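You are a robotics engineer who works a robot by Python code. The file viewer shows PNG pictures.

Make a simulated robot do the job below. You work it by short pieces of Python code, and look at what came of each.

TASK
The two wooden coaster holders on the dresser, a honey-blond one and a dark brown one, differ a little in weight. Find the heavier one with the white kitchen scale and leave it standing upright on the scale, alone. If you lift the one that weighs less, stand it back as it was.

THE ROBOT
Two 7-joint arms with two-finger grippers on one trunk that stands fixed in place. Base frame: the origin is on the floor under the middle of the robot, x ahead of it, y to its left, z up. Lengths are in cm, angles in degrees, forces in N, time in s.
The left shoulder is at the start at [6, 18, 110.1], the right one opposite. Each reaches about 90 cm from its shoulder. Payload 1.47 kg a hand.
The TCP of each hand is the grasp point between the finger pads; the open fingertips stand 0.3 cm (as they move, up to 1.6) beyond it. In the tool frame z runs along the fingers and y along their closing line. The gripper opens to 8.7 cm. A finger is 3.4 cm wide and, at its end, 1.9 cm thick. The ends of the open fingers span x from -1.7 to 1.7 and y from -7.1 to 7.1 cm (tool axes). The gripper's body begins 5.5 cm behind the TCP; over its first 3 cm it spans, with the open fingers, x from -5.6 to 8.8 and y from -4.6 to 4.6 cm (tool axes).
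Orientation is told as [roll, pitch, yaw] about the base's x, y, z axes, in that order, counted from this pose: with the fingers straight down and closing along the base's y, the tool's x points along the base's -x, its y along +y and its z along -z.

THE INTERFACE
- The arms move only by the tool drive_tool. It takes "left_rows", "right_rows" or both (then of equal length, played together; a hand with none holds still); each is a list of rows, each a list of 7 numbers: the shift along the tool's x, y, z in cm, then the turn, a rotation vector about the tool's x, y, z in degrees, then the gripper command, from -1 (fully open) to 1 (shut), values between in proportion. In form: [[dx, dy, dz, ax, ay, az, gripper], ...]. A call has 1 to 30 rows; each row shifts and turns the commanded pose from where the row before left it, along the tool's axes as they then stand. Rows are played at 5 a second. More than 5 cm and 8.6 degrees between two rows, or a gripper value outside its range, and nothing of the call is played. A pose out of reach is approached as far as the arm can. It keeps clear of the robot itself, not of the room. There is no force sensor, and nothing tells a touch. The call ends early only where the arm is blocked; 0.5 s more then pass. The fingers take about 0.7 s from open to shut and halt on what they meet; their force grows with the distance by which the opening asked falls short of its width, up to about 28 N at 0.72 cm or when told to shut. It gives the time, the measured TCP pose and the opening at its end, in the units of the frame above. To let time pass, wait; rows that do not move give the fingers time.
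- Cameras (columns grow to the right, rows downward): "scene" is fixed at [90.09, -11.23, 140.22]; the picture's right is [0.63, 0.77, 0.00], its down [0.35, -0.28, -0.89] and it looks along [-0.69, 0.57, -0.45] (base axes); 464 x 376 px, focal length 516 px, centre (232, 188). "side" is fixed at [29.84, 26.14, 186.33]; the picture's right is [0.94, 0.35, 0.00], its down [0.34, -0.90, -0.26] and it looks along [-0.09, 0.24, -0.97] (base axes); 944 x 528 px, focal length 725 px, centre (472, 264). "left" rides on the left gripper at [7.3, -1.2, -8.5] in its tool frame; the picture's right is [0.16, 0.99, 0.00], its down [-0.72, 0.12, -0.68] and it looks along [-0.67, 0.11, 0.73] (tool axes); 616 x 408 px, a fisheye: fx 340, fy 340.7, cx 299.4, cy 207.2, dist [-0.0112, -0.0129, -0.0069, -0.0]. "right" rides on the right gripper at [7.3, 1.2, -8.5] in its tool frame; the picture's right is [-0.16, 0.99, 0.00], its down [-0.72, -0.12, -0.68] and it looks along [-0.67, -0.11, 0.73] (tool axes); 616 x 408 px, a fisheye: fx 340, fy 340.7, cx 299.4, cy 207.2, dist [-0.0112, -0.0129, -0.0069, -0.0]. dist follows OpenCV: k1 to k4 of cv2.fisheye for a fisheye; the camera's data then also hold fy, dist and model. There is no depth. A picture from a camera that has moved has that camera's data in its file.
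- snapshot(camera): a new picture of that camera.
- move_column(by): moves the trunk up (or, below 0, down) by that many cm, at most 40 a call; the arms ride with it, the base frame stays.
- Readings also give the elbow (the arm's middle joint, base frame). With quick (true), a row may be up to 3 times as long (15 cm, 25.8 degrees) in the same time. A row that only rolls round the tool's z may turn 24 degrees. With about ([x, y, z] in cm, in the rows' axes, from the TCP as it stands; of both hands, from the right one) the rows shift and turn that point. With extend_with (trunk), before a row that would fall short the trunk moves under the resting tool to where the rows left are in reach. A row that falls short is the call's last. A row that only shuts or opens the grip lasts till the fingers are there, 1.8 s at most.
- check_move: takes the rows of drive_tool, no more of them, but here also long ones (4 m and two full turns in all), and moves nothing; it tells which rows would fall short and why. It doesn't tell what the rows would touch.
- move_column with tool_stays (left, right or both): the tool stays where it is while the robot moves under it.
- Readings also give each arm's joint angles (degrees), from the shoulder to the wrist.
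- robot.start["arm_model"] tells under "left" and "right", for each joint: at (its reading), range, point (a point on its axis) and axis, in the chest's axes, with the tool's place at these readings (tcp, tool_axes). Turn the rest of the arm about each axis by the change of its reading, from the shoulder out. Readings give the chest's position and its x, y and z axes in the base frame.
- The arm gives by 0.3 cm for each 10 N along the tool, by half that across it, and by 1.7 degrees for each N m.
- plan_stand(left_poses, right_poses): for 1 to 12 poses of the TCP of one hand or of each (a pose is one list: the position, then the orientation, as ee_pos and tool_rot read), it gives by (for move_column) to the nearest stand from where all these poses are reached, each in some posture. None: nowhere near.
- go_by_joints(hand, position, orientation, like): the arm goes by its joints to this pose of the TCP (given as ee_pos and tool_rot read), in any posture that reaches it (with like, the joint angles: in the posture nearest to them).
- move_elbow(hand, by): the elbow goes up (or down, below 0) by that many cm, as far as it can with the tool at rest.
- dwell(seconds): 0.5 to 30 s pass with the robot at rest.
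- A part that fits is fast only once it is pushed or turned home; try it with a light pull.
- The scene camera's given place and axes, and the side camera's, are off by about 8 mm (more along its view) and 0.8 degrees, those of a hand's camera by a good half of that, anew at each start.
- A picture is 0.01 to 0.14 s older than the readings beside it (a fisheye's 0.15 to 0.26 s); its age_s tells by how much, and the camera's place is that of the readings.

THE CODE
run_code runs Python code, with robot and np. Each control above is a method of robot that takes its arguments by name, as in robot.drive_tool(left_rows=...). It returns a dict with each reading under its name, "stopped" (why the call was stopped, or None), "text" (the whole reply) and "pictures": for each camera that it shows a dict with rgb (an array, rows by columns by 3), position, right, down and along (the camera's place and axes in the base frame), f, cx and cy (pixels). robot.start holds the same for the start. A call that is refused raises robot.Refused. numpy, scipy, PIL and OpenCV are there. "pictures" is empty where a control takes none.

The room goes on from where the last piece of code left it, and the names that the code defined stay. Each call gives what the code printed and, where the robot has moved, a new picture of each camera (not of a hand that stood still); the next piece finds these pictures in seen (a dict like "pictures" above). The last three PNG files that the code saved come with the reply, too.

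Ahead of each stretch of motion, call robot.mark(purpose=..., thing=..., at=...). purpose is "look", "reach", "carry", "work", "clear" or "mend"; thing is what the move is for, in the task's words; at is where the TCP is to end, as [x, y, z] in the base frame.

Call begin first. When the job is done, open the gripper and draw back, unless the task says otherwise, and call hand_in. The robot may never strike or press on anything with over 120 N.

Request:
begin()

```text
The code runs in /workdir/runs/start0.
time: 0.0
left_ee_pos: [18.66, 56.11, 109.55]
left_tool_rot: [0.0, -0.1, 0.0]
left_width: 8.67
left_joint angles: [56.5, -7.9, -9.1, 114.3, -11.3, 55.6, -60.8]
left_elbow: [4.64, 29.85, 144.91]
right_ee_pos: [52.97, 0.89, 111.68]
right_tool_rot: [0.0, 0.0, 0.0]
right_width: 8.71
right_joint angles: [-30.5, 33.0, -3.6, 90.5, -17.2, 66.9, 35.5]
right_elbow: [25.91, -16.92, 140.63]
trunk travel left (down, up): [-10.0, 13.0]
chest position: [3.17, -0.08, 110.0]
chest axes: [[1.0, -0.0002, 0.0], [0.0002, 1.0, 0.0], [0.0, 0.0, 1.0]]
at 0 s; pictures: scene, right, left, side
```

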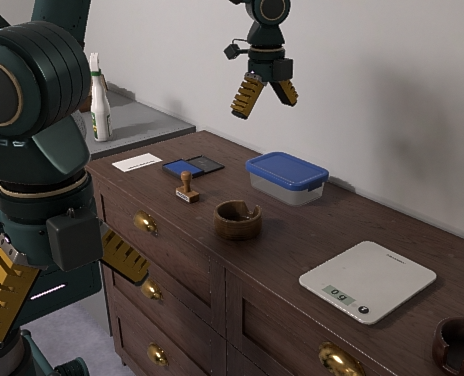

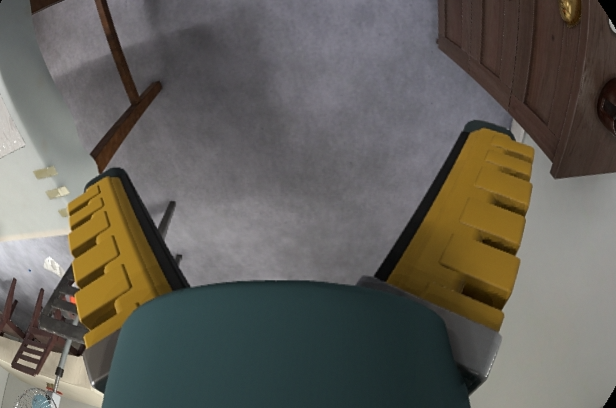

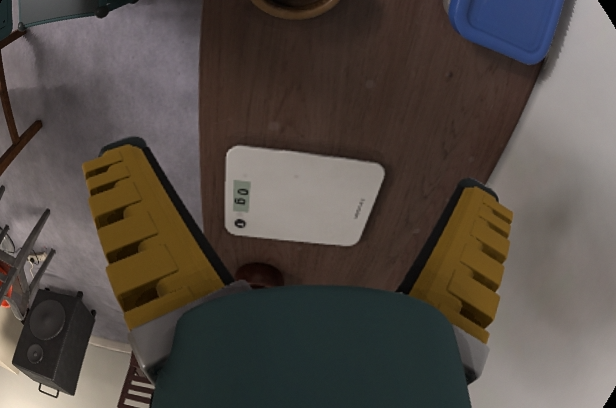

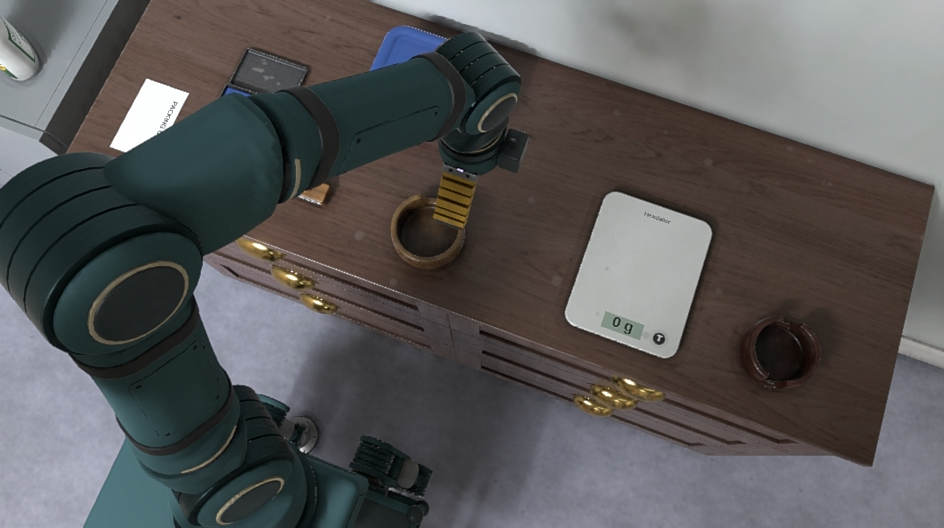

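```python
from PIL import Image
import cv2, json
S=robot.start
print(S.keys())
for k,v in S['pictures'].items():
    print(k,{a:(b if a!='rgb' else b.shape) for a,b in v.items()})
print(S['arm_model'])
def crop(p,box,s,name):
    im=Image.fromarray(p['rgb']).crop(box); im=im.resize((im.width*s,im.height*s),Image.BICUBIC); im.save(name)
P=S['pictures']
crop(P['side'],(370,170,490,290),8,'a.png')
crop(P['side'],(720,290,840,410),8,'b.png')
crop(P['scene'],(180,160,464,376),4,'c.png')
```

```text
dict_keys(['stopped', 'text', 'time', 'left_ee_pos', 'left_tool_rot', 'left_width', 'left_joint angles', 'left_elbow', 'right_ee_pos', 'right_tool_rot', 'right_width', 'right_joint angles', 'right_elbow', 'trunk travel left (down, up)', 'chest position', 'chest axes', 'pictures', 'arm_model'])
scene {'position': array([ 90.09, -11.23, 140.22]), 'right': array([0.6345, 0.7729, 0.    ]), 'down': array([ 0.346 , -0.2841, -0.8942]), 'along': array([-0.6911,  0.5674, -0.4477]), 'f': 516.5, 'cx': 232.0, 'cy': 188.0, 'age_s': 0.113, 'rgb': (376, 464, 3)}
right {'position': array([ 45.59,   2.14, 120.07]), 'right': array([1.582e-01, 9.874e-01, 3.000e-04]), 'down': array([ 0.7232, -0.116 ,  0.6807]), 'along': array([ 0.6723, -0.1075, -0.7325]), 'f': 340.0, 'cx': 299.4, 'cy': 207.2, 'fy': 340.7, 'dist': array([-0.0112, -0.0129, -0.0069, -0.    ]), 'model': 'fisheye', 'age_s': 0.207, 'rgb': (408, 616, 3)}
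left {'position': array([ 11.42,  54.96, 118.  ]), 'right': array([-1.581e-01,  9.875e-01,  8.000e-04]), 'down': array([0.7243, 0.1154, 0.6798]), 'along': array([ 0.6711,  0.108 , -0.7335]), 'f': 340.0, 'cx': 299.4, 'cy': 207.2, 'fy': 340.7, 'dist': array([-0.0112, -0.0129, -0.0069, -0.    ]), 'model': 'fisheye', 'age_s': 0.226, 'rgb': (408, 616, 3)}
side {'position': array([ 29.84,  26.14, 186.33]), 'right': array([0.9362, 0.3514, 0.    ]), 'down': array([ 0.3394, -0.9043, -0.2589]), 'along': array([-0.091 ,  0.2424, -0.9659]), 'f': 725.3, 'cx': 472.0, 'cy': 264.0, 'age_s': 0.131, 'rgb': (528, 944, 3)}
{'left': {'at': [56.51, -7.89, -9.09, 114.26, -11.35, 55.62, -60.77], 'range': [[-129.0, 129.0], [-84.0, 118.0], [-147.0, 147.0], [2.0, 147.0], [-164.0, 164.0], [-115.0, 115.0], [-172.0, 172.0]], 'point': [[3.0, 12.29, -15.56], [3.0, 17.97, 0.0], [2.17, 20.5, 10.59], [1.77, 29.77, 34.62], [6.48, 39.69, 31.58], [15.69, 56.15, 18.68], [15.69, 56.15, 11.68]], 'axis': [[0.0, 0.3429, 0.9394], [-0.834, 0.5184, -0.1892], [0.0758, -0.2321, -0.9698], [-0.9099, 0.3818, -0.1625], [-0.4031, -0.7203, 0.5645], [-0.8727, 0.4883, 0.0], [-0.0001, 0.0, 1.0]], 'slides': [False, False, False, False, False, False, False], 'tcp': [15.69, 56.15, -0.56], 'tool_axes': [[-1.0, -0.0001, -0.0001], [-0.0001, 1.0, 0.0001], [0.0001, 0.0, -1.0]]}, 'right': {'at': [-30.51, 33.04, -3.63, 90.48, -17.16, 66.95, 35.52], 'range': [[-129.0, 129.0], [-84.0, 118.0], [-147.0, 147.0], [2.0, 147.0], [-164.0, 164.0], [-115.0, 115.0], [-172.0, 172.0]], 'point': [[3.0, -12.29, -15.56], [3.0, -17.97, 0.0], [8.13, -18.27, 9.64], [22.92, -16.96, 30.68], [32.76, -11.3, 29.77], [49.88, 0.91, 20.82], [49.88, 0.91, 13.82]], 'axis': [[0.0, 0.3429, -0.9394], [-0.5077, 0.8093, 0.2954], [0.4697, -0.0275, 0.8824], [-0.4609, 0.8449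, 0.2716], [0.749, 0.5345, -0.3916], [-0.5808, 0.814, 0.0001], [-0.0001, 0.0001, -1.0]], 'slides': [False, False, False, False, False, False, False], 'tcp': [49.88, 0.91, 1.58], 'tool_axes': [[-1.0, 0.0002, 0.0001], [0.0002, 1.0, 0.0001], [-0.0001, 0.0001, -1.0]]}}
at 0 s; pictures: a.png, b.png, c.png
```

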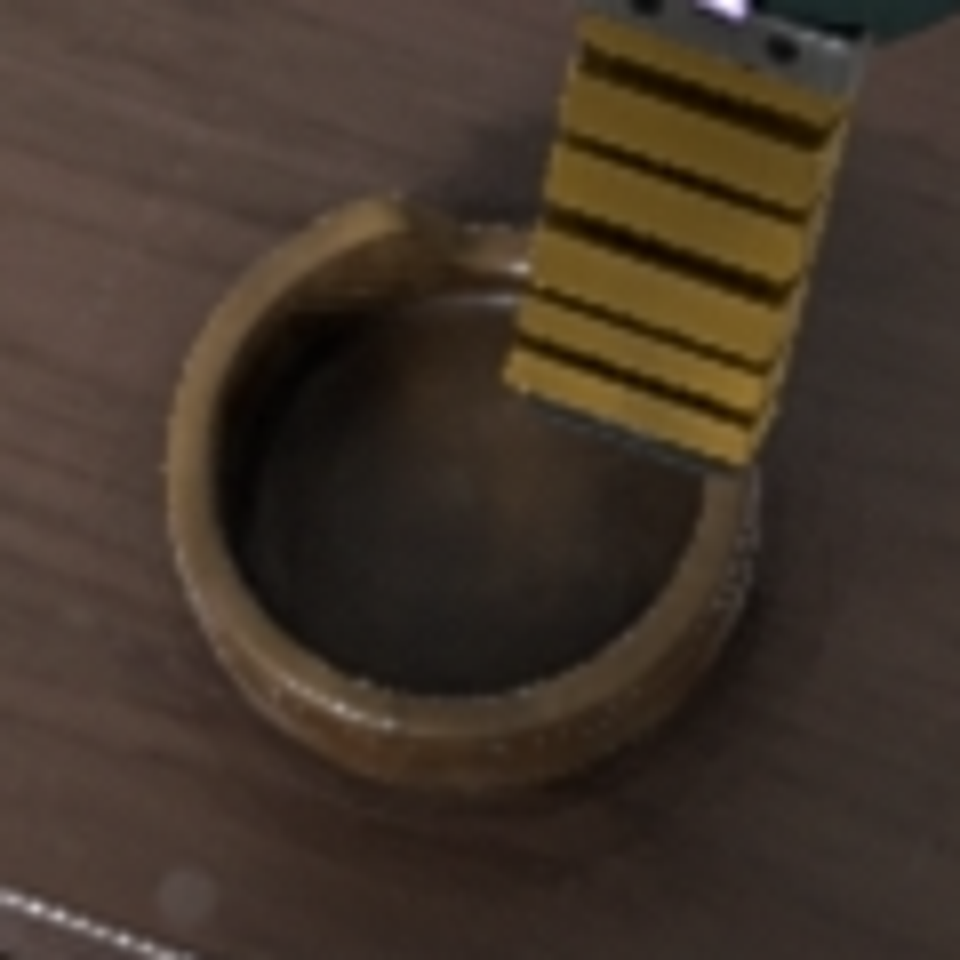

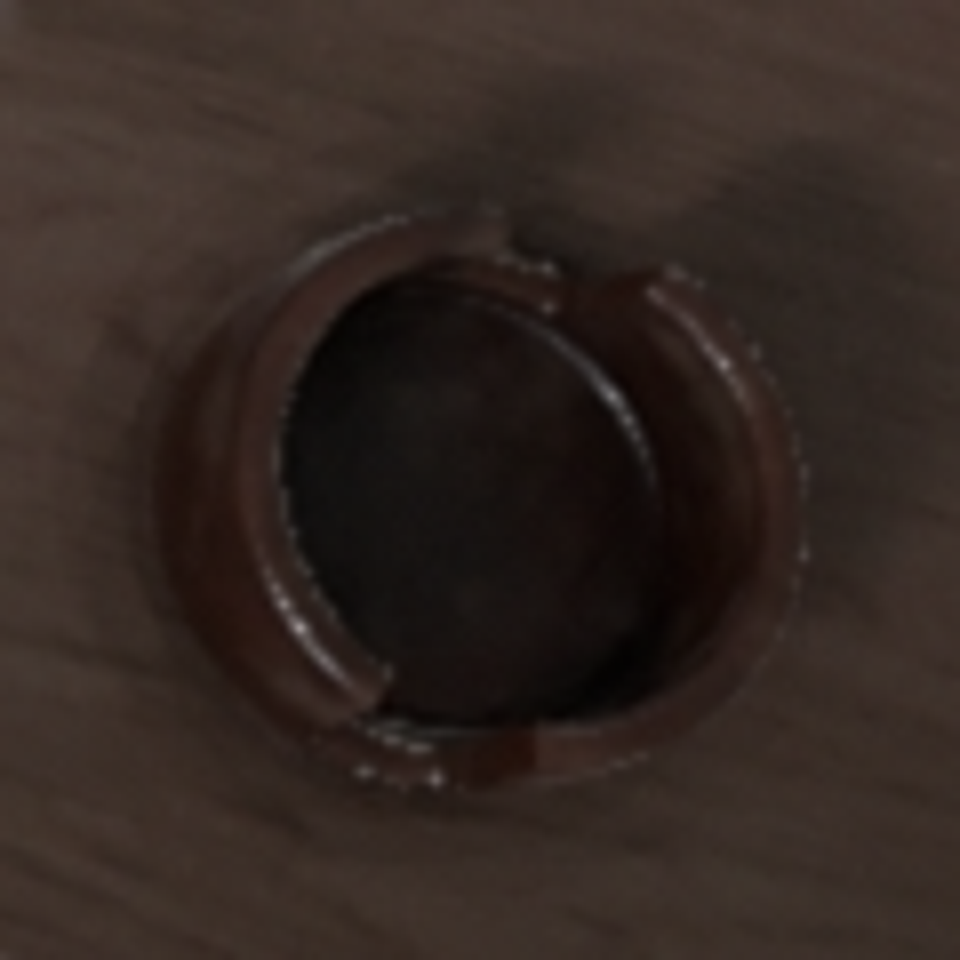

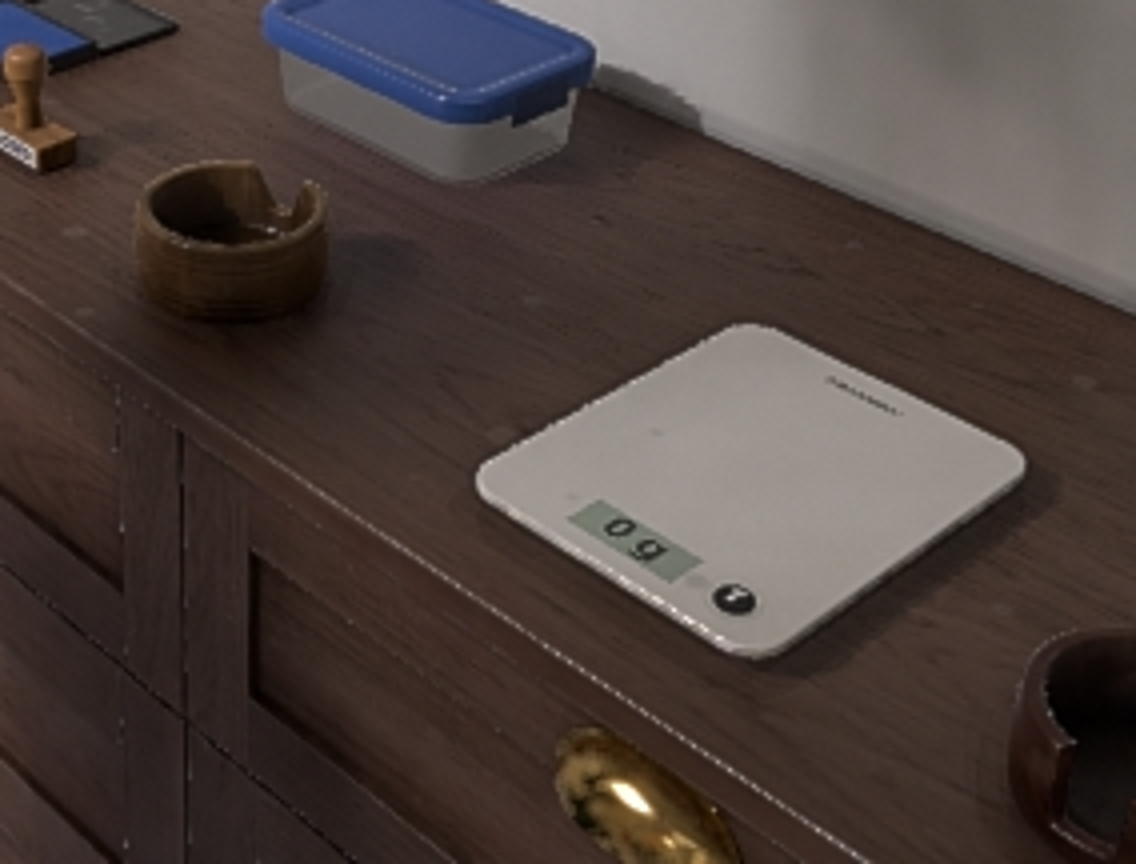

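```python
from scipy.spatial.transform import Rotation as Rot
from scipy.optimize import least_squares
def ray(p,u,v):
    if p.get('model')=='fisheye':
        x=(u-p['cx'])/p['f']; y=(v-p['cy'])/p['fy']; td=np.hypot(x,y); th=td; k=p['dist']
        for _ in range(20):
            th=td/(1+k[0]*th**2+k[1]*th**4+k[2]*th**6+k[3]*th**8)
        d=np.array([np.sin(th)*x/td,np.sin(th)*y/td,np.cos(th)])
    else:
        d=np.array([(u-p['cx'])/p['f'],(v-p['cy'])/p['f'],1.])
    d=d[0]*p['right']+d[1]*p['down']+d[2]*p['along']
    return np.array(p['position'],float),d/np.linalg.norm(d)
def proj(p,X):
    X=np.atleast_2d(X)-p['position']
    x,y,z=X@p['right'],X@p['down'],X@p['along']
    if p.get('model')=='fisheye':
        r=np.hypot(x,y); th=np.arctan2(r,z); k=p['dist']
        td=th*(1+k[0]*th**2+k[1]*th**4+k[2]*th**6+k[3]*th**8)
        return np.c_[p['cx']+p['f']*td*x/r,p['cy']+p['fy']*td*y/r]
    return np.c_[p['cx']+p['f']*x/z,p['cy']+p['f']*y/z]
def onz(p,u,v,z):
    o,d=ray(p,u,v); return o+d*(z-o[2])/d[2]
def tri(obs):
    A=np.zeros((3,3));b=np.zeros(3);R=[ray(*o) for o in obs]
    for o,d in R:
        M=np.eye(3)-np.outer(d,d);A+=M;b+=M@o
    X=np.linalg.solve(A,b)
    return X.round(2),[round(float(np.linalg.norm(np.cross(X-o,d))),2) for o,d in R]
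def crop(p,box,s,name,gain=1.0,gam=1.0,pts=None):
    a=p['rgb'].astype(float)/255; a=(np.clip(a*gain,0,1)**gam*255).astype(np.uint8)
    im=Image.fromarray(a).crop(box); im=im.resize((im.width*s,im.height*s),Image.BICUBIC)
    a=np.array(im)
    if pts is not None:
        for q in pts:
            cv2.circle(a,(int((q[0]-box[0])*s),int((q[1]-box[1])*s)),2,(0,255,0),-1)
    Image.fromarray(a).save(name)
crop(P['side'],(550,180,730,370),5,'a.png')
crop(P['left'],(210,130,400,300),5,'b.png')
crop(P['left'],(200,0,400,60),5,'c.png',gam=0.7)
print(tri([(P['side'],659.5,339),(P['scene'],363.7,309.7),(P['left'],240.5,223.5)]))
print(tri([(P['side'],657,217.5),(P['scene'],396,258.7),(P['left'],359.5,209)]))
```

```text
(array([49.77, 51.66, 81.06]), [0.21, 0.14, 0.3])
(array([44.  , 69.38, 80.99]), [0.18, 0.13, 0.17])
at 0 s; pictures: a.png, b.png, c.png
```

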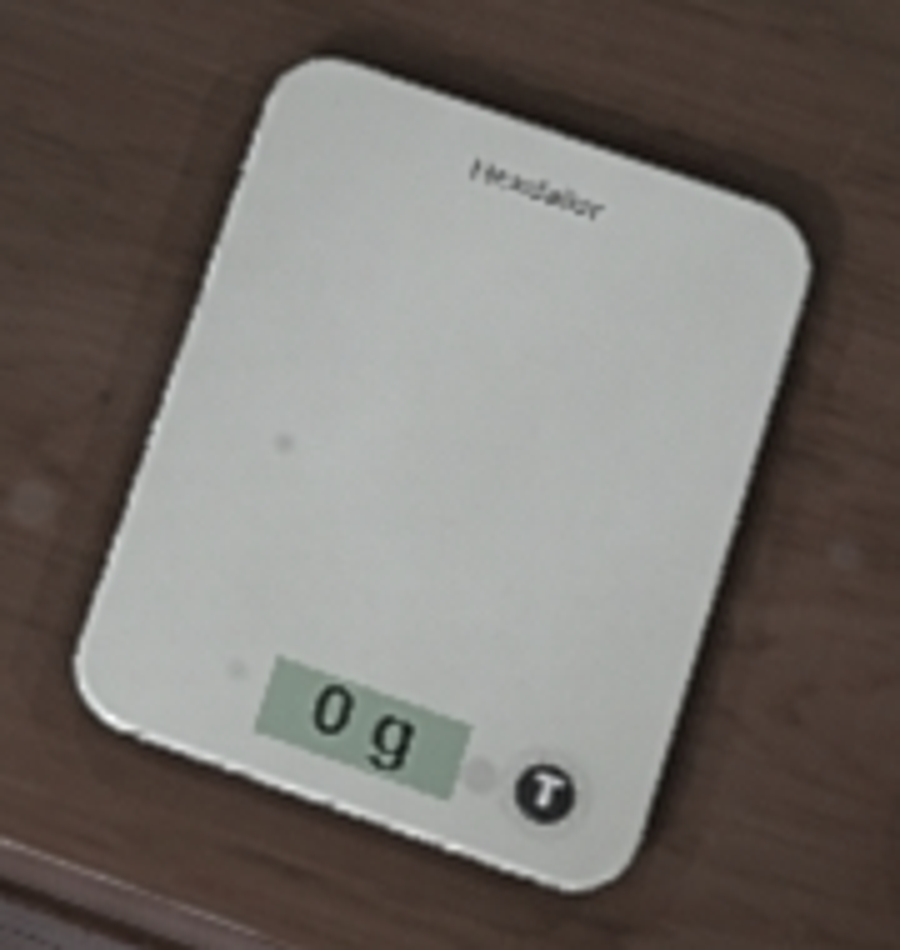

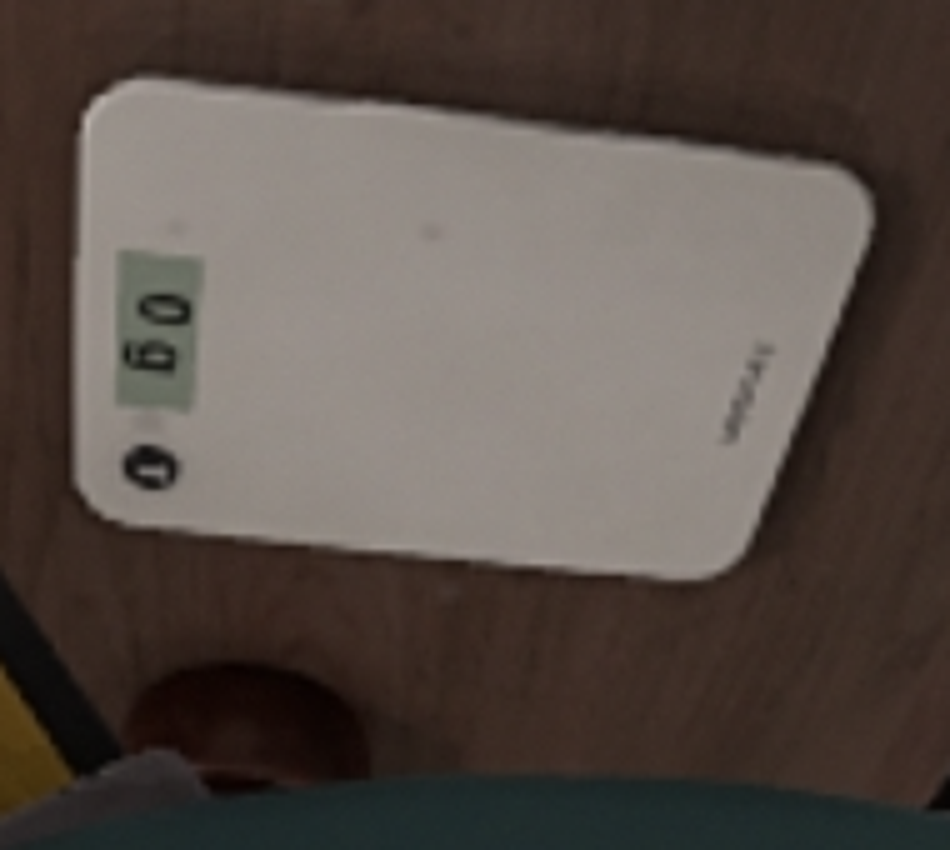

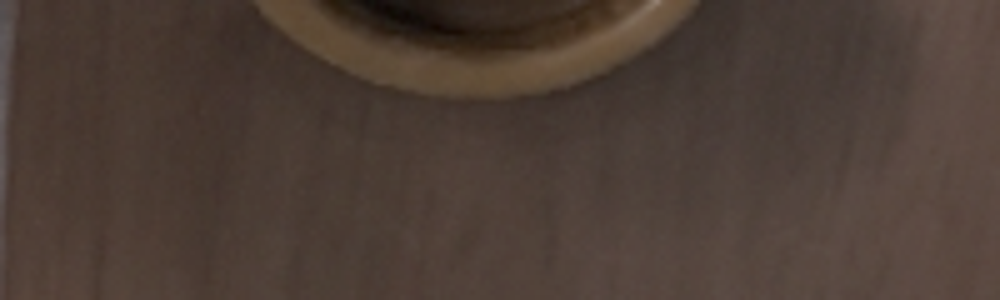

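```python
def avg(cam,n=6):
    L=[robot.snapshot(camera=cam)['pictures'][cam] for _ in range(n)]
    p=dict(L[-1]); p['rgb']=np.mean([l['rgb'].astype(float) for l in L],0).round().astype(np.uint8); return p
A={c:avg(c,4) for c in ['scene','side','left']}
crop(A['side'],(330,30,944,480),2,'a.png',gain=2.2)
crop(A['left'],(180,0,580,300),3,'b.png',gain=2.8)
crop(A['scene'],(80,110,464,376),3,'c.png',gain=2.2)
```

```text
at 0 s; pictures: a.png, b.png, c.png
```

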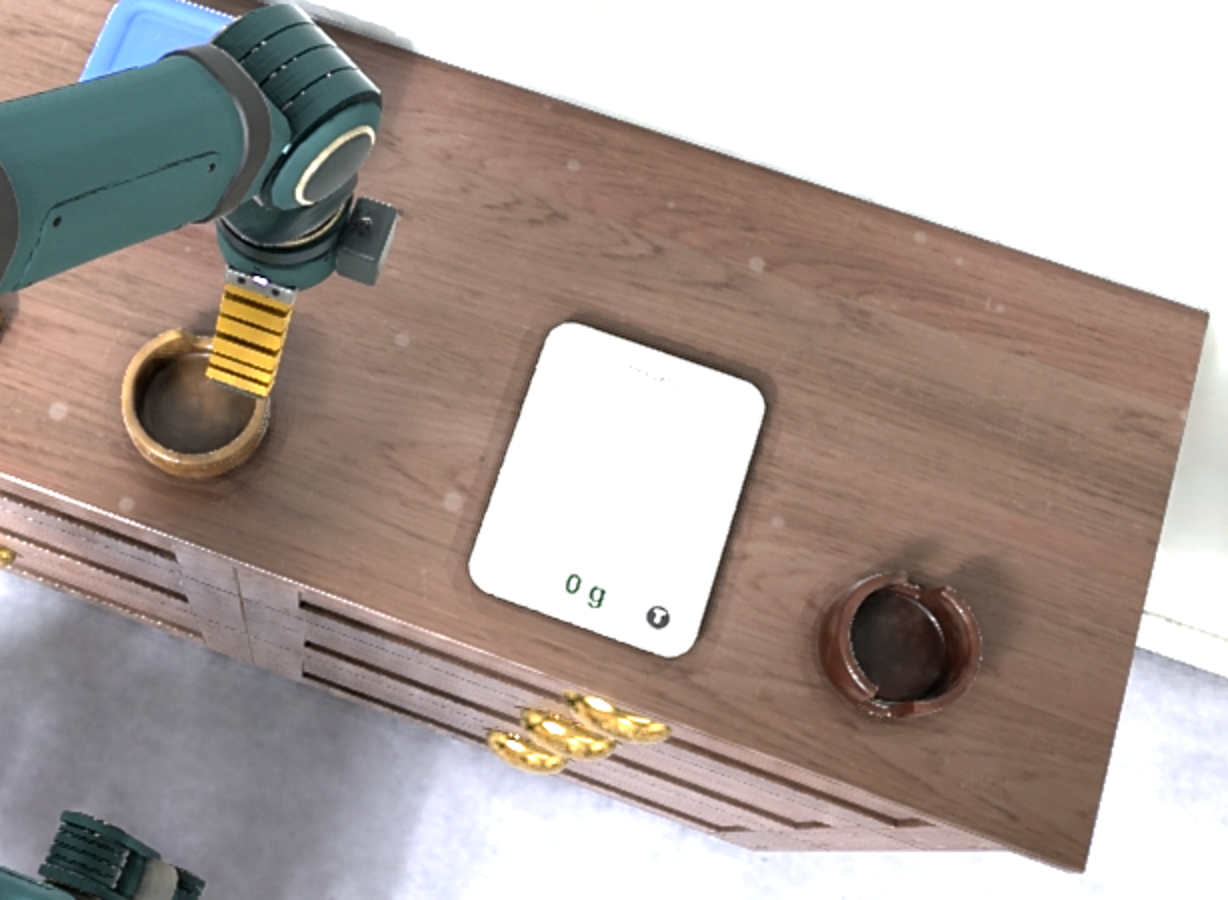

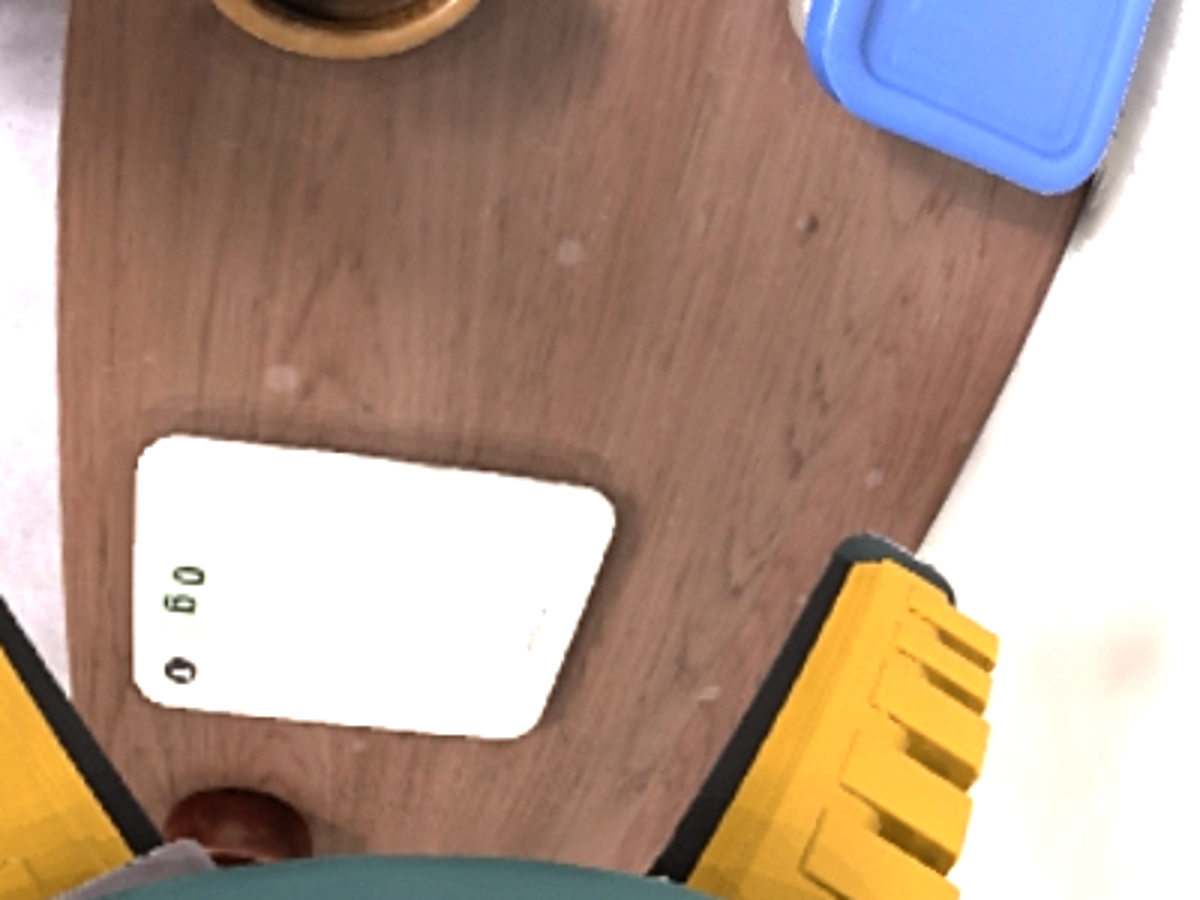

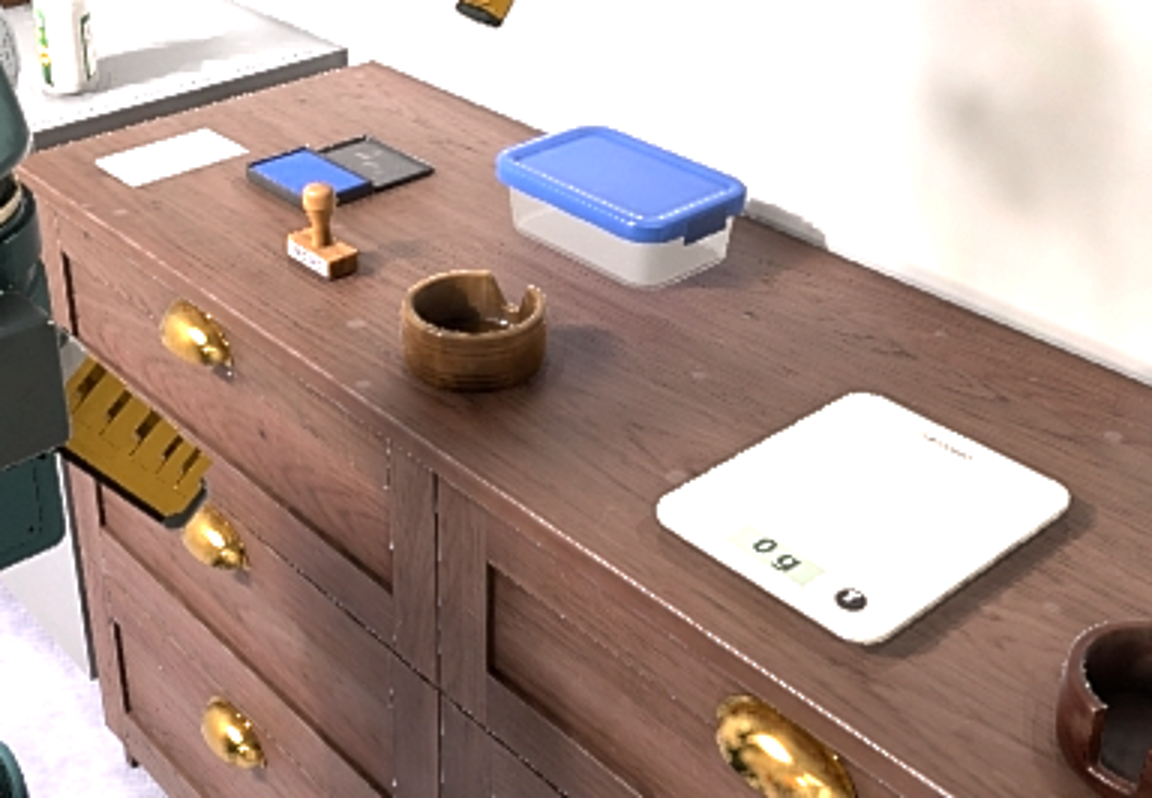

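```python
sd=lambda x,y:('side',330+x/2,30+y/2); lf=lambda x,y:('left',180+x/3,y/3); sc=lambda x,y:('scene',80+x/3,110+y/3)
sd5=lambda x,y:('side',550+x/5,180+y/5); lf5=lambda x,y:('left',210+x/5,130+y/5); sc4=lambda x,y:('scene',180+x/4,160+y/4)
F=[('t',[sd(402,339),lf(568,251),sc(698,375)]),
('t',[sd(452,501),lf(281,378),sc(676,475)]),
('t',[sd(573,164),lf(874,477),sc(940,333)]),
('t',[sd(757,264),lf(708,692),sc(1113,437)]),
('t',[sd(777,521),lf(359,745),sc(1050,609)]),
('t',[sd(58,411),sc(356,324)]),
('t',[sd(126,504),sc(363,385)]),
('t',[('side',146,79),sc(95,161)]),('t',[('side',189,93),sc(207,128)]),
('s',[sd5(545,794),lf5(151,467),sc4(734,599)]),
('s',[sd5(285,442),lf5(431,232),sc4(657,432)]),
('s',[sd5(237,669),lf5(177,227),sc4(573,496)]),
('s',[sd5(277,655),lf5(205,260),sc4(598,499)]),
('s',[sd5(472,725),lf5(192,411),sc4(702,560)]),
('s',[sd5(448,802),lf5(115,405),sc4(671,582)]),
('s',[sd5(254,731),lf5(117,249),sc4(567,519)]),
('s',[sd5(537,190),lf5(748,394),sc4(864,396)]),
]
F=[f for i,f in enumerate(F) if i not in (7,8)]
for k,o in F: print(k,tri([(A[c],u,v) for c,u,v in o]))
def adj(p,x):
    q=dict(p); R=Rot.from_rotvec(np.radians(x[3:6])).as_matrix()
    q['position']=p['position']+x[:3]
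    for k in('right','down','along'): q[k]=R@p[k]
    return q
def adjh(p,x):
    M=np.c_[p['right'],p['down'],p['along']]
    return adj(p,np.r_[M@x[:3],M@x[3:6]])
def cams(x,A):
    C={}
    for n,p in A.items():
        C[n]=adj(p,x[0:6]) if n.startswith('scene') else adj(p,x[6:12]) if n.startswith('side') else adjh(p,x[12:18])
    return C
sig=np.r_[[.6]*3,[.5]*3,[.6]*3,[.5]*3,[.3]*3,[.3]*3]
def bundle(F,A):
    X0=[tri([(A[c],u,v) for c,u,v in o])[0] for k,o in F]
    x0=np.r_[np.zeros(18),79.3,81,np.ravel(X0)]
    def res(x):
        C=cams(x,A); r=list(x[:18]/sig)
        for (k,o),X in zip(F,x[20:].reshape(-1,3)):
            if k in 'ts': r.append((X[2]-x[18 if k=='t' else 19])/0.01)
            for c,u,v in o: r+=list((proj(C[c],X)[0]-[u,v])/0.5)
        return np.array(r)
    s=least_squares(res,x0); cov=np.linalg.inv(s.jac.T@s.jac)
    print('rms',np.sqrt(np.mean(s.fun**2)),'zt,zs',s.x[18:20],np.sqrt(np.diag(cov))[18:20]); print(s.x[:18].round(2))
    return s.x
xb=bundle(F,A); C=cams(xb,A); zt,zs=xb[18:20]
print(xb[20:].reshape(-1,3).round(2))
for q in [(290,40),(830,220),(620,915),(55,710)]: print(onz(C['side'],*sd5(*q)[1:],zs).round(1))
crop(A['scene'],(205,190,275,250),14,'a.png',gain=2.0)
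crop(A['side'],(380,180,480,280),10,'b.png',gain=2.0)
crop(A['side'],(730,300,830,400),10,'c.png',gain=2.8)
```

```text
t (array([25.02, 65.9 , 78.97]), [0.38, 0.36, 0.3])
t (array([32.93, 55.03, 79.13]), [0.33, 0.36, 0.24])
t (array([32.92, 84.91, 79.05]), [0.33, 0.26, 0.18])
t (array([49.21, 81.82, 79.06]), [0.23, 0.17, 0.1])
t (array([56.41, 62.24, 79.08]), [0.24, 0.24, 0.19])
t (array([ 1.39, 51.35, 77.93]), [0.13, 0.13])
t (array([ 9.21, 46.29, 77.98]), [0.12, 0.12])
s (array([49.72, 51.64, 81.06]), [0.23, 0.3, 0.16])
s (array([39.38, 59.01, 80.93]), [0.25, 0.27, 0.2])
s (array([40.21, 51.98, 80.92]), [0.28, 0.34, 0.21])
s (array([41.16, 52.77, 80.96]), [0.26, 0.41, 0.29])
s (array([47.12, 52.8 , 81.01]), [0.21, 0.31, 0.2])
s (array([47.2 , 50.44, 81.03]), [0.29, 0.33, 0.17])
s (array([41.23, 50.37, 80.96]), [0.27, 0.3, 0.19])
s (array([44.05, 69.37, 80.92]), [0.13, 0.15, 0.12])
rms 0.44724669221507973 zt,zs [78.92351734 80.84003711] [0.45688759 0.43079972]
[ 0.49  0.09 -0.45  0.03  0.48 -0.25  0.09  0.29 -0.25 -0.1  -0.32  0.17
 -0.07  0.   -0.24  0.09  0.14  0.38]
[[25.3  66.11 78.92]
 [33.24 55.2  78.92]
 [33.25 85.22 78.92]
 [49.6  82.08 78.92]
 [56.8  62.39 78.92]
 [ 2.47 51.13 78.92]
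 [10.17 46.15 78.92]
 [50.1  51.76 80.84]
 [39.71 59.16 80.84]
 [40.53 52.1  80.84]
 [41.51 52.92 80.84]
 [47.49 52.93 80.84]
 [47.56 50.55 80.84]
 [41.56 50.49 80.84]
 [44.41 69.55 80.84]]
[35.9 71.4 80.8]
[53.1 71.7 80.8]
[53.2 49.1 80.8]
[35.9 49.  80.8]
at 0 s; pictures: a.png, b.png, c.png
```

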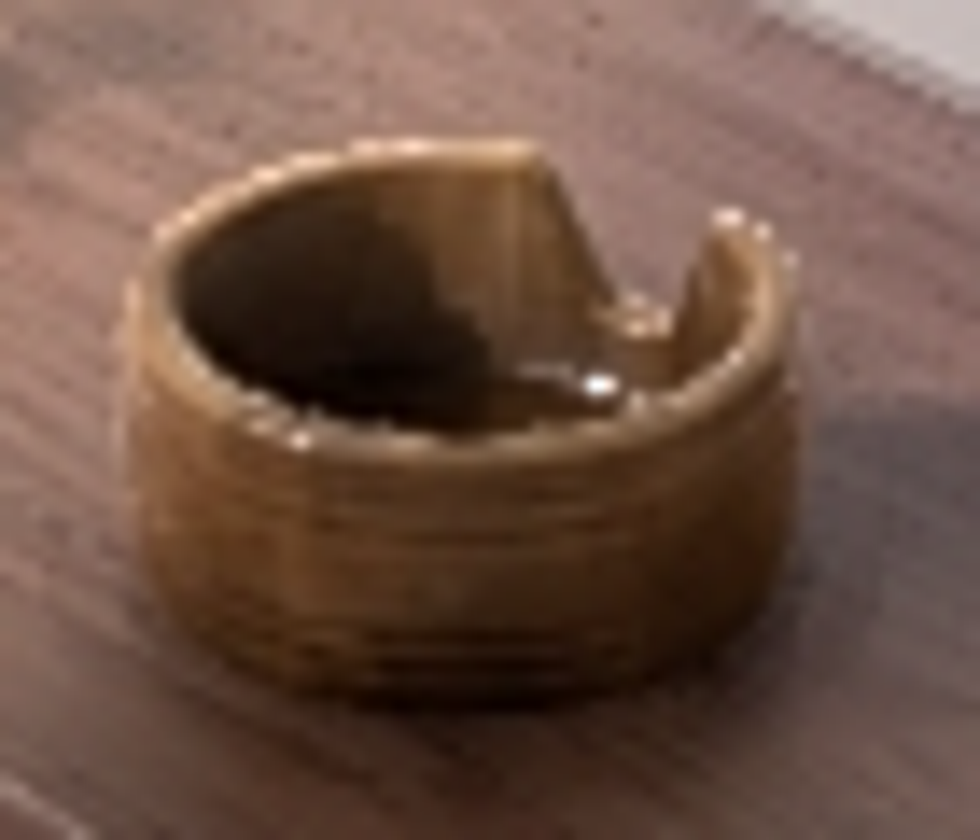

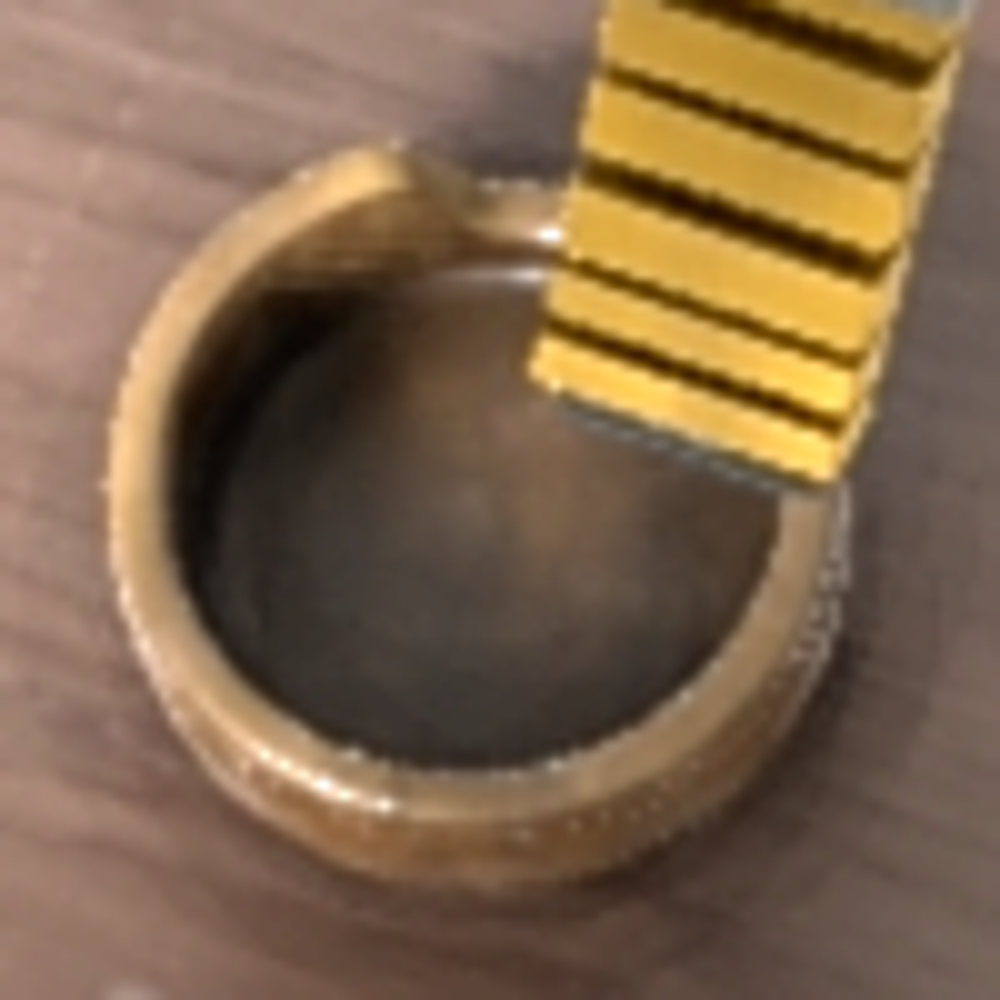

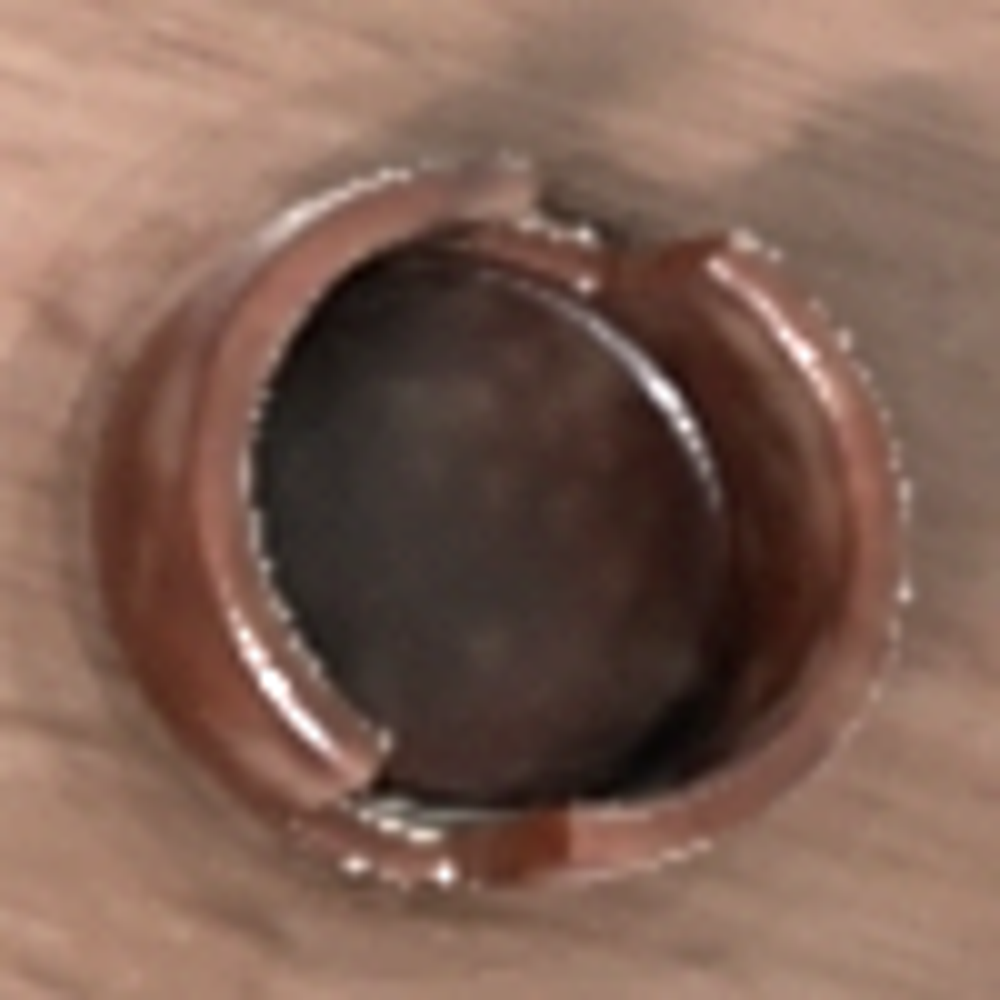

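```python
def fitrim(outer,inner,x0,C):
    def res(x):
        r=[]
        for pts,R in((outer,x[3]),(inner,x[4])):
            for c,u,v in pts:
                X=onz(C[c],u,v,x[2]); r.append(np.hypot(*(X[:2]-x[:2]))-R)
        return r
    s=least_squares(res,x0); print('rim',s.x.round(2),'rms',np.sqrt(np.mean(s.fun**2)).round(3)); return s.x
b1=lambda L:[('side',380+x/10,180+y/10) for x,y in L]; b2=lambda L:[('scene',205+x/14,190+y/14) for x,y in L]
bo=b1([(110,480),(135,345),(200,250),(300,170),(125,600),(200,720),(400,820),(600,805),(750,710),(830,560)])+b2([(130,300),(165,230),(300,158),(420,140),(790,280),(740,385),(600,450),(450,465),(300,445),(180,380)])+[('left',200+x/5,y/5) for x,y in[(260,5),(370,80),(480,100),(600,75),(695,5)]]
bi=b1([(165,480),(200,330),(210,650),(330,750),(480,772),(650,730),(750,620),(780,510)])+b2([(172,295),(250,205),(400,165),(755,290),(690,385),(470,435),(300,410)])
RB=fitrim(bo,bi,[12,55,84,5,4.3],C)
d1=lambda L:[('side',730+x/10,300+y/10) for x,y in L]
do=d1([(195,500),(220,340),(300,210),(420,163),(215,640),(290,770),(760,240),(850,345),(905,500),(880,690),(790,800),(600,880)])+[sc4(1022,680),sc4(1060,637),sc4(1110,628),sc4(1040,730)]
di=d1([(250,480),(290,320),(400,235),(290,630),(370,740),(720,270),(820,400),(850,540),(810,680),(700,780),(580,805)])+[sc4(1046,685),sc4(1075,655),sc4(1120,648)]
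RD=fitrim(do,di,[66,55,84,5,4.3],C)
for q in d1([(535,190),(725,250),(350,785),(572,840)]):
    X=onz(C['side'],q[1],q[2],RD[2]); print('notch',np.degrees(np.arctan2(*(X[:2]-RD[:2])[::-1])).round())
for q in b2([(540,150),(720,215)]):
    X=onz(C['scene'],q[1],q[2],RB[2]); print('notch b',np.degrees(np.arctan2(*(X[:2]-RB[:2])[::-1])).round())
def circ(c,R,z): 
    t=np.radians(np.arange(0,360,8)); return np.c_[c[0]+R*np.cos(t),c[1]+R*np.sin(t),np.full(len(t),z)]
crop(A['scene'],(205,190,275,250),14,'a.png',gain=2.0,pts=proj(C['scene'],np.r_[circ(RB,RB[3],RB[2]),circ(RB,RB[3],zt)]))
crop(A['scene'],(414,306,464,376),12,'b.png',gain=2.8,pts=proj(C['scene'],np.r_[circ(RD,RD[3],RD[2]),circ(RD,RD[3],zt)]))
print(robot.plan_stand(left_poses=[[12.6,50.3,81.5,0,0,0],[44.5,58,83.5,0,0,0],[62,54,81.5,0,0,-75],[62,54,92,0,0,-75],[40,61,83.5,0,0,-75]])['text'])
```

```text
rim [12.64 54.81 83.73  5.4   4.64] rms 0.074
rim [66.84 55.84 83.49  5.17  4.26] rms 0.114
notch 107.0
notch 72.0
notch -109.0
notch -72.0
notch b 125.0
notch b 82.0
by: None
at 0 s; pictures: scene, side, a.png, b.png
```

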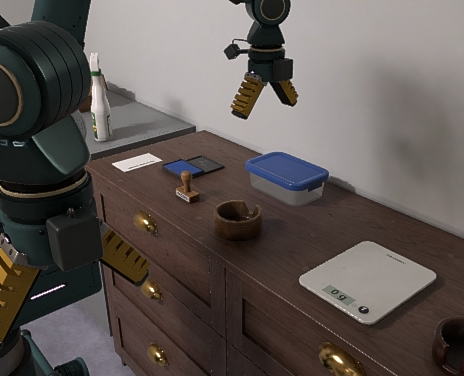

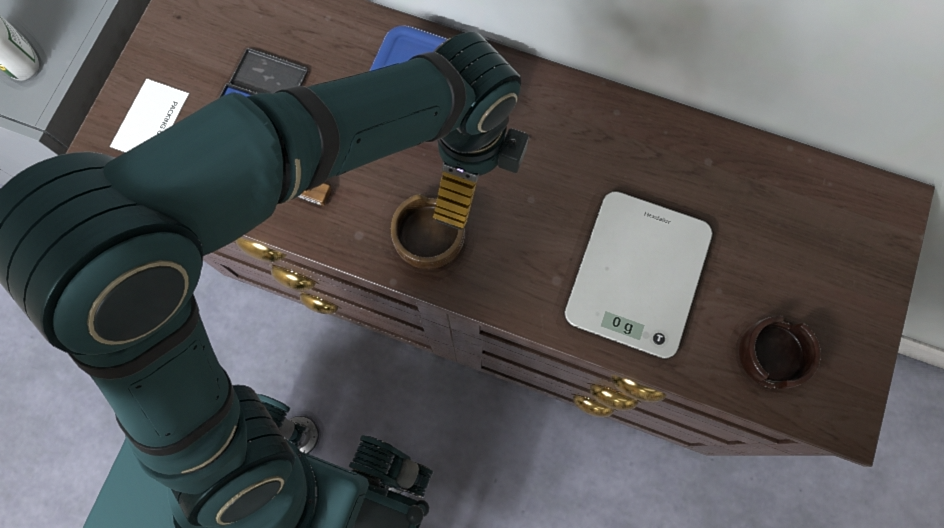

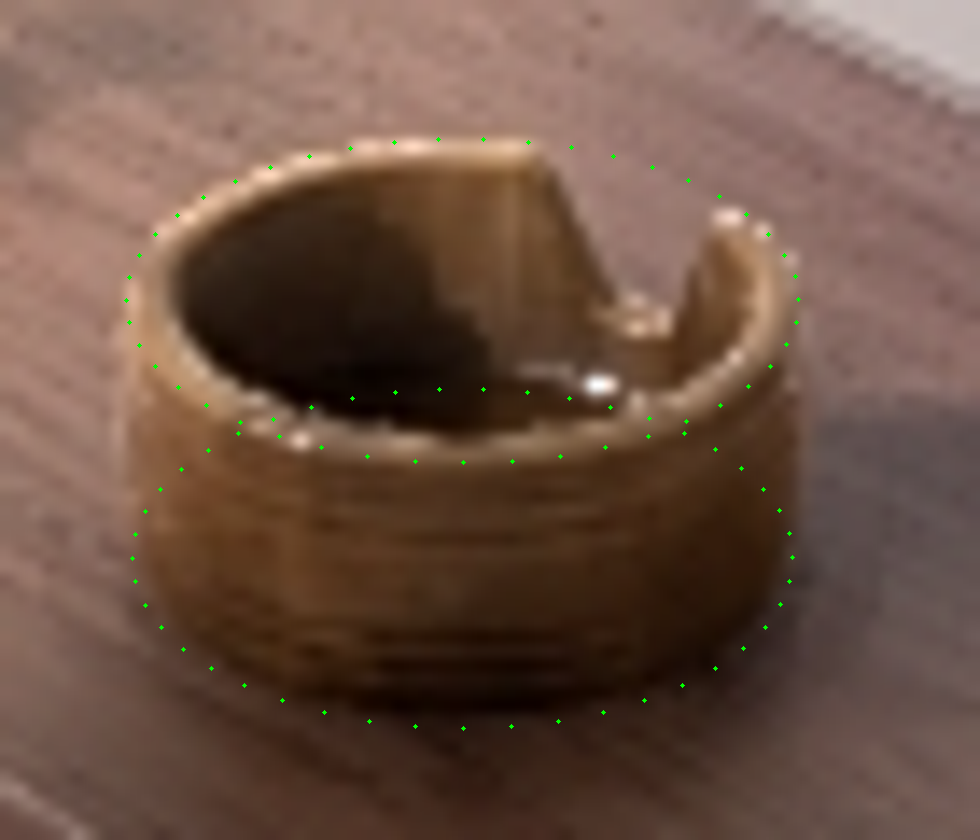

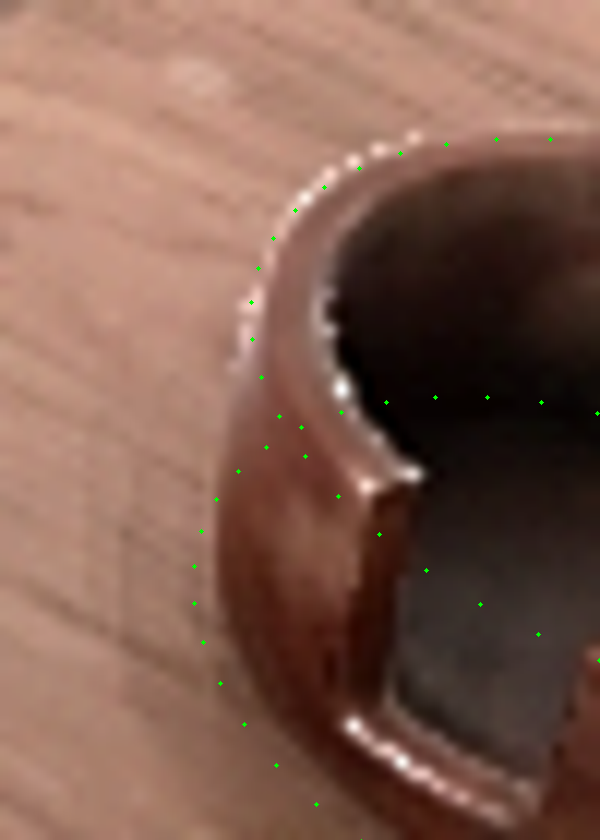

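```python
R0=np.diag([-1.,1,-1])
def Rm(rpy): return Rot.from_euler('xyz',rpy,degrees=True).as_matrix()@R0
def rpy(R): return Rot.from_matrix(R@R0.T).as_euler('xyz',degrees=True)
def row(p0,Ra,p1,Rb,g):
    return list(Ra.T@(np.array(p1)-p0))+list(np.degrees(Rot.from_matrix(Ra.T@Rb).as_rotvec()))+[g]
p0=np.array(S['left_ee_pos']);Ra=Rm(S['left_tool_rot'])
for q in [[12.6,49.8,81.5,0,0,0],[44.5,58,83.5,0,0,0],[62.3,54.6,81.5,0,0,-75],[62.3,54.6,90,0,0,-75],[40,61,83.5,0,0,-75],[62.8,53.5,81.5,0,0,-60],[62.8,53.5,81.5,0,0,120],[62.3,54.6,81.5,0,0,105]]:
    print(q,robot.plan_stand(left_poses=[q])['text'])
    print('   ',robot.check_move(left_rows=[row(p0,Ra,q[:3],Rm(q[3:]),0)])['text'])
```

```text
[12.6, 49.8, 81.5, 0, 0, 0] by: 0.0
    every row is in reach
[44.5, 58, 83.5, 0, 0, 0] by: 0.0
    every row is in reach
[62.3, 54.6, 81.5, 0, 0, -75] by: None
    every row is in reach
[62.3, 54.6, 90, 0, 0, -75] by: None
    every row is in reach
[40, 61, 83.5, 0, 0, -75] by: 0.0
    every row is in reach
[62.8, 53.5, 81.5, 0, 0, -60] by: None
    every row is in reach
[62.8, 53.5, 81.5, 0, 0, 120] by: None
    every row is in reach
[62.3, 54.6, 81.5, 0, 0, 105] by: None
    every row is in reach
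at 0 s; pictures: scene, side
```

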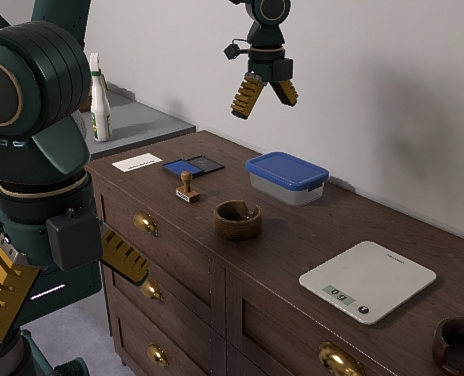

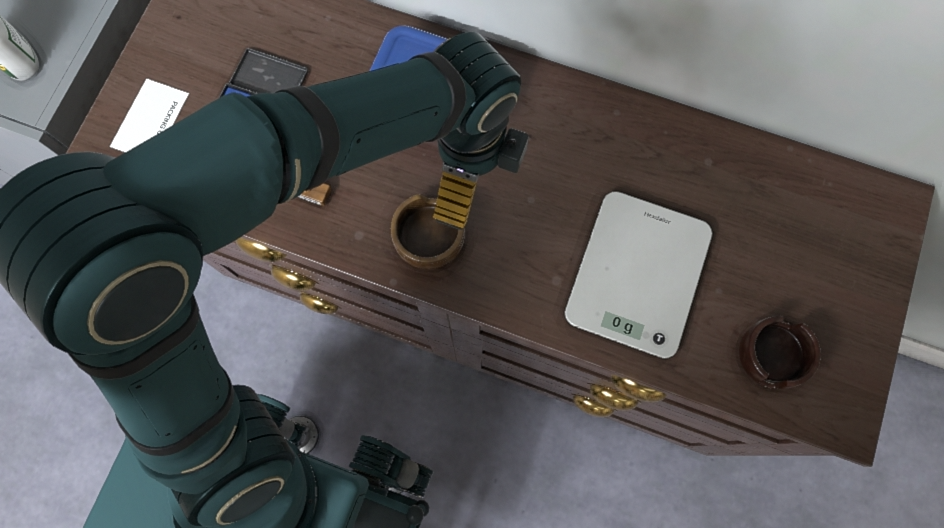

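```python
from scipy.spatial.transform import Slerp
from scipy.interpolate import PchipInterpolator
cmd={'p':np.array(S['left_ee_pos'],float),'R':Rm(S['left_tool_rot']),'g':-1.}
def bez(ctrl,t):
    c=np.array(ctrl,float)
    while len(c)>1: c=(1-t)*c[:-1]+t*c[1:]
    return c[0]
def plan(ctrl,rot=None,g=None,n=8,rspan=(0,1),gspan=(0,1),start=None):
    st=start or cmd
    ctrl=[st['p']]+[np.array(c,float) for c in ctrl]
    T=np.linspace(0,1,400); Q=np.array([bez(ctrl,t) for t in T]); L=np.r_[0,np.cumsum(np.linalg.norm(np.diff(Q,axis=0),axis=1))]
    Rb=st['R'] if rot is None else Rm(rot); g=st['g'] if g is None else g
    sl=Slerp([0,1],Rot.from_matrix([st['R'],Rb])); rows=[];p,R=st['p'],st['R'];pts=[]
    for i in range(1,n+1):
        u=i/n; s=0.25*u+0.75*(3*u*u-2*u**3)
        q=np.array([np.interp(s*L[-1],L,Q[:,k]) for k in range(3)]) if L[-1]>1e-6 else p
        f=lambda sp:float(np.clip((u-sp[0])/(sp[1]-sp[0]),0,1))
        Rn=sl(f(rspan)).as_matrix(); rows.append([float(a) for a in row(p,R,q,Rn,st['g']+(g-st['g'])*f(gspan))]); p,R=q,Rn; pts.append(q)
    a=np.array(rows); print('max step',np.linalg.norm(a[:,:3],axis=1).max().round(2),np.linalg.norm(a[:,3:6],axis=1).max().round(2))
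    return rows,{'p':p,'R':R,'g':g},np.array(pts)
def run(rows,end):
    global last
    last=robot.drive_tool(left_rows=rows); cmd.update(end)
    print(last['stopped'],{k:last[k] for k in('time','left_ee_pos','left_tool_rot','left_width','left_joint angles','chest position')}); return last
rows,end,pts=plan([[13.5,51,101],[12.64,49.8,96],[12.64,49.8,89.5]],rot=[0,0,0],g=0.2,n=8,gspan=(0,.7))
robot.mark(purpose='reach',thing='honey-blond coaster holder',at=[12.64,49.8,82.3])
run(rows,end)
A['left1']=avg('left',3)
C=cams(xb,A)
crop(A['left1'],(150,0,616,300),3,'a.png',gain=2.0,pts=proj(C['left1'],np.r_[circ(RB,RB[3],RB[2]),circ(RB,RB[4],RB[2])]))
```

```text
max step 3.79 0.01
None {'time': 2.1, 'left_ee_pos': [12.6, 49.95, 89.45], 'left_tool_rot': [0.0, -0.1, 0.0], 'left_width': 3.65, 'left_joint angles': [61.9, 9.1, -17.0, 137.2, -5.4, 14.6, -73.2], 'chest position': [3.16, -0.1, 110.01]}
at 2 s; pictures: scene, left, side, a.png
```

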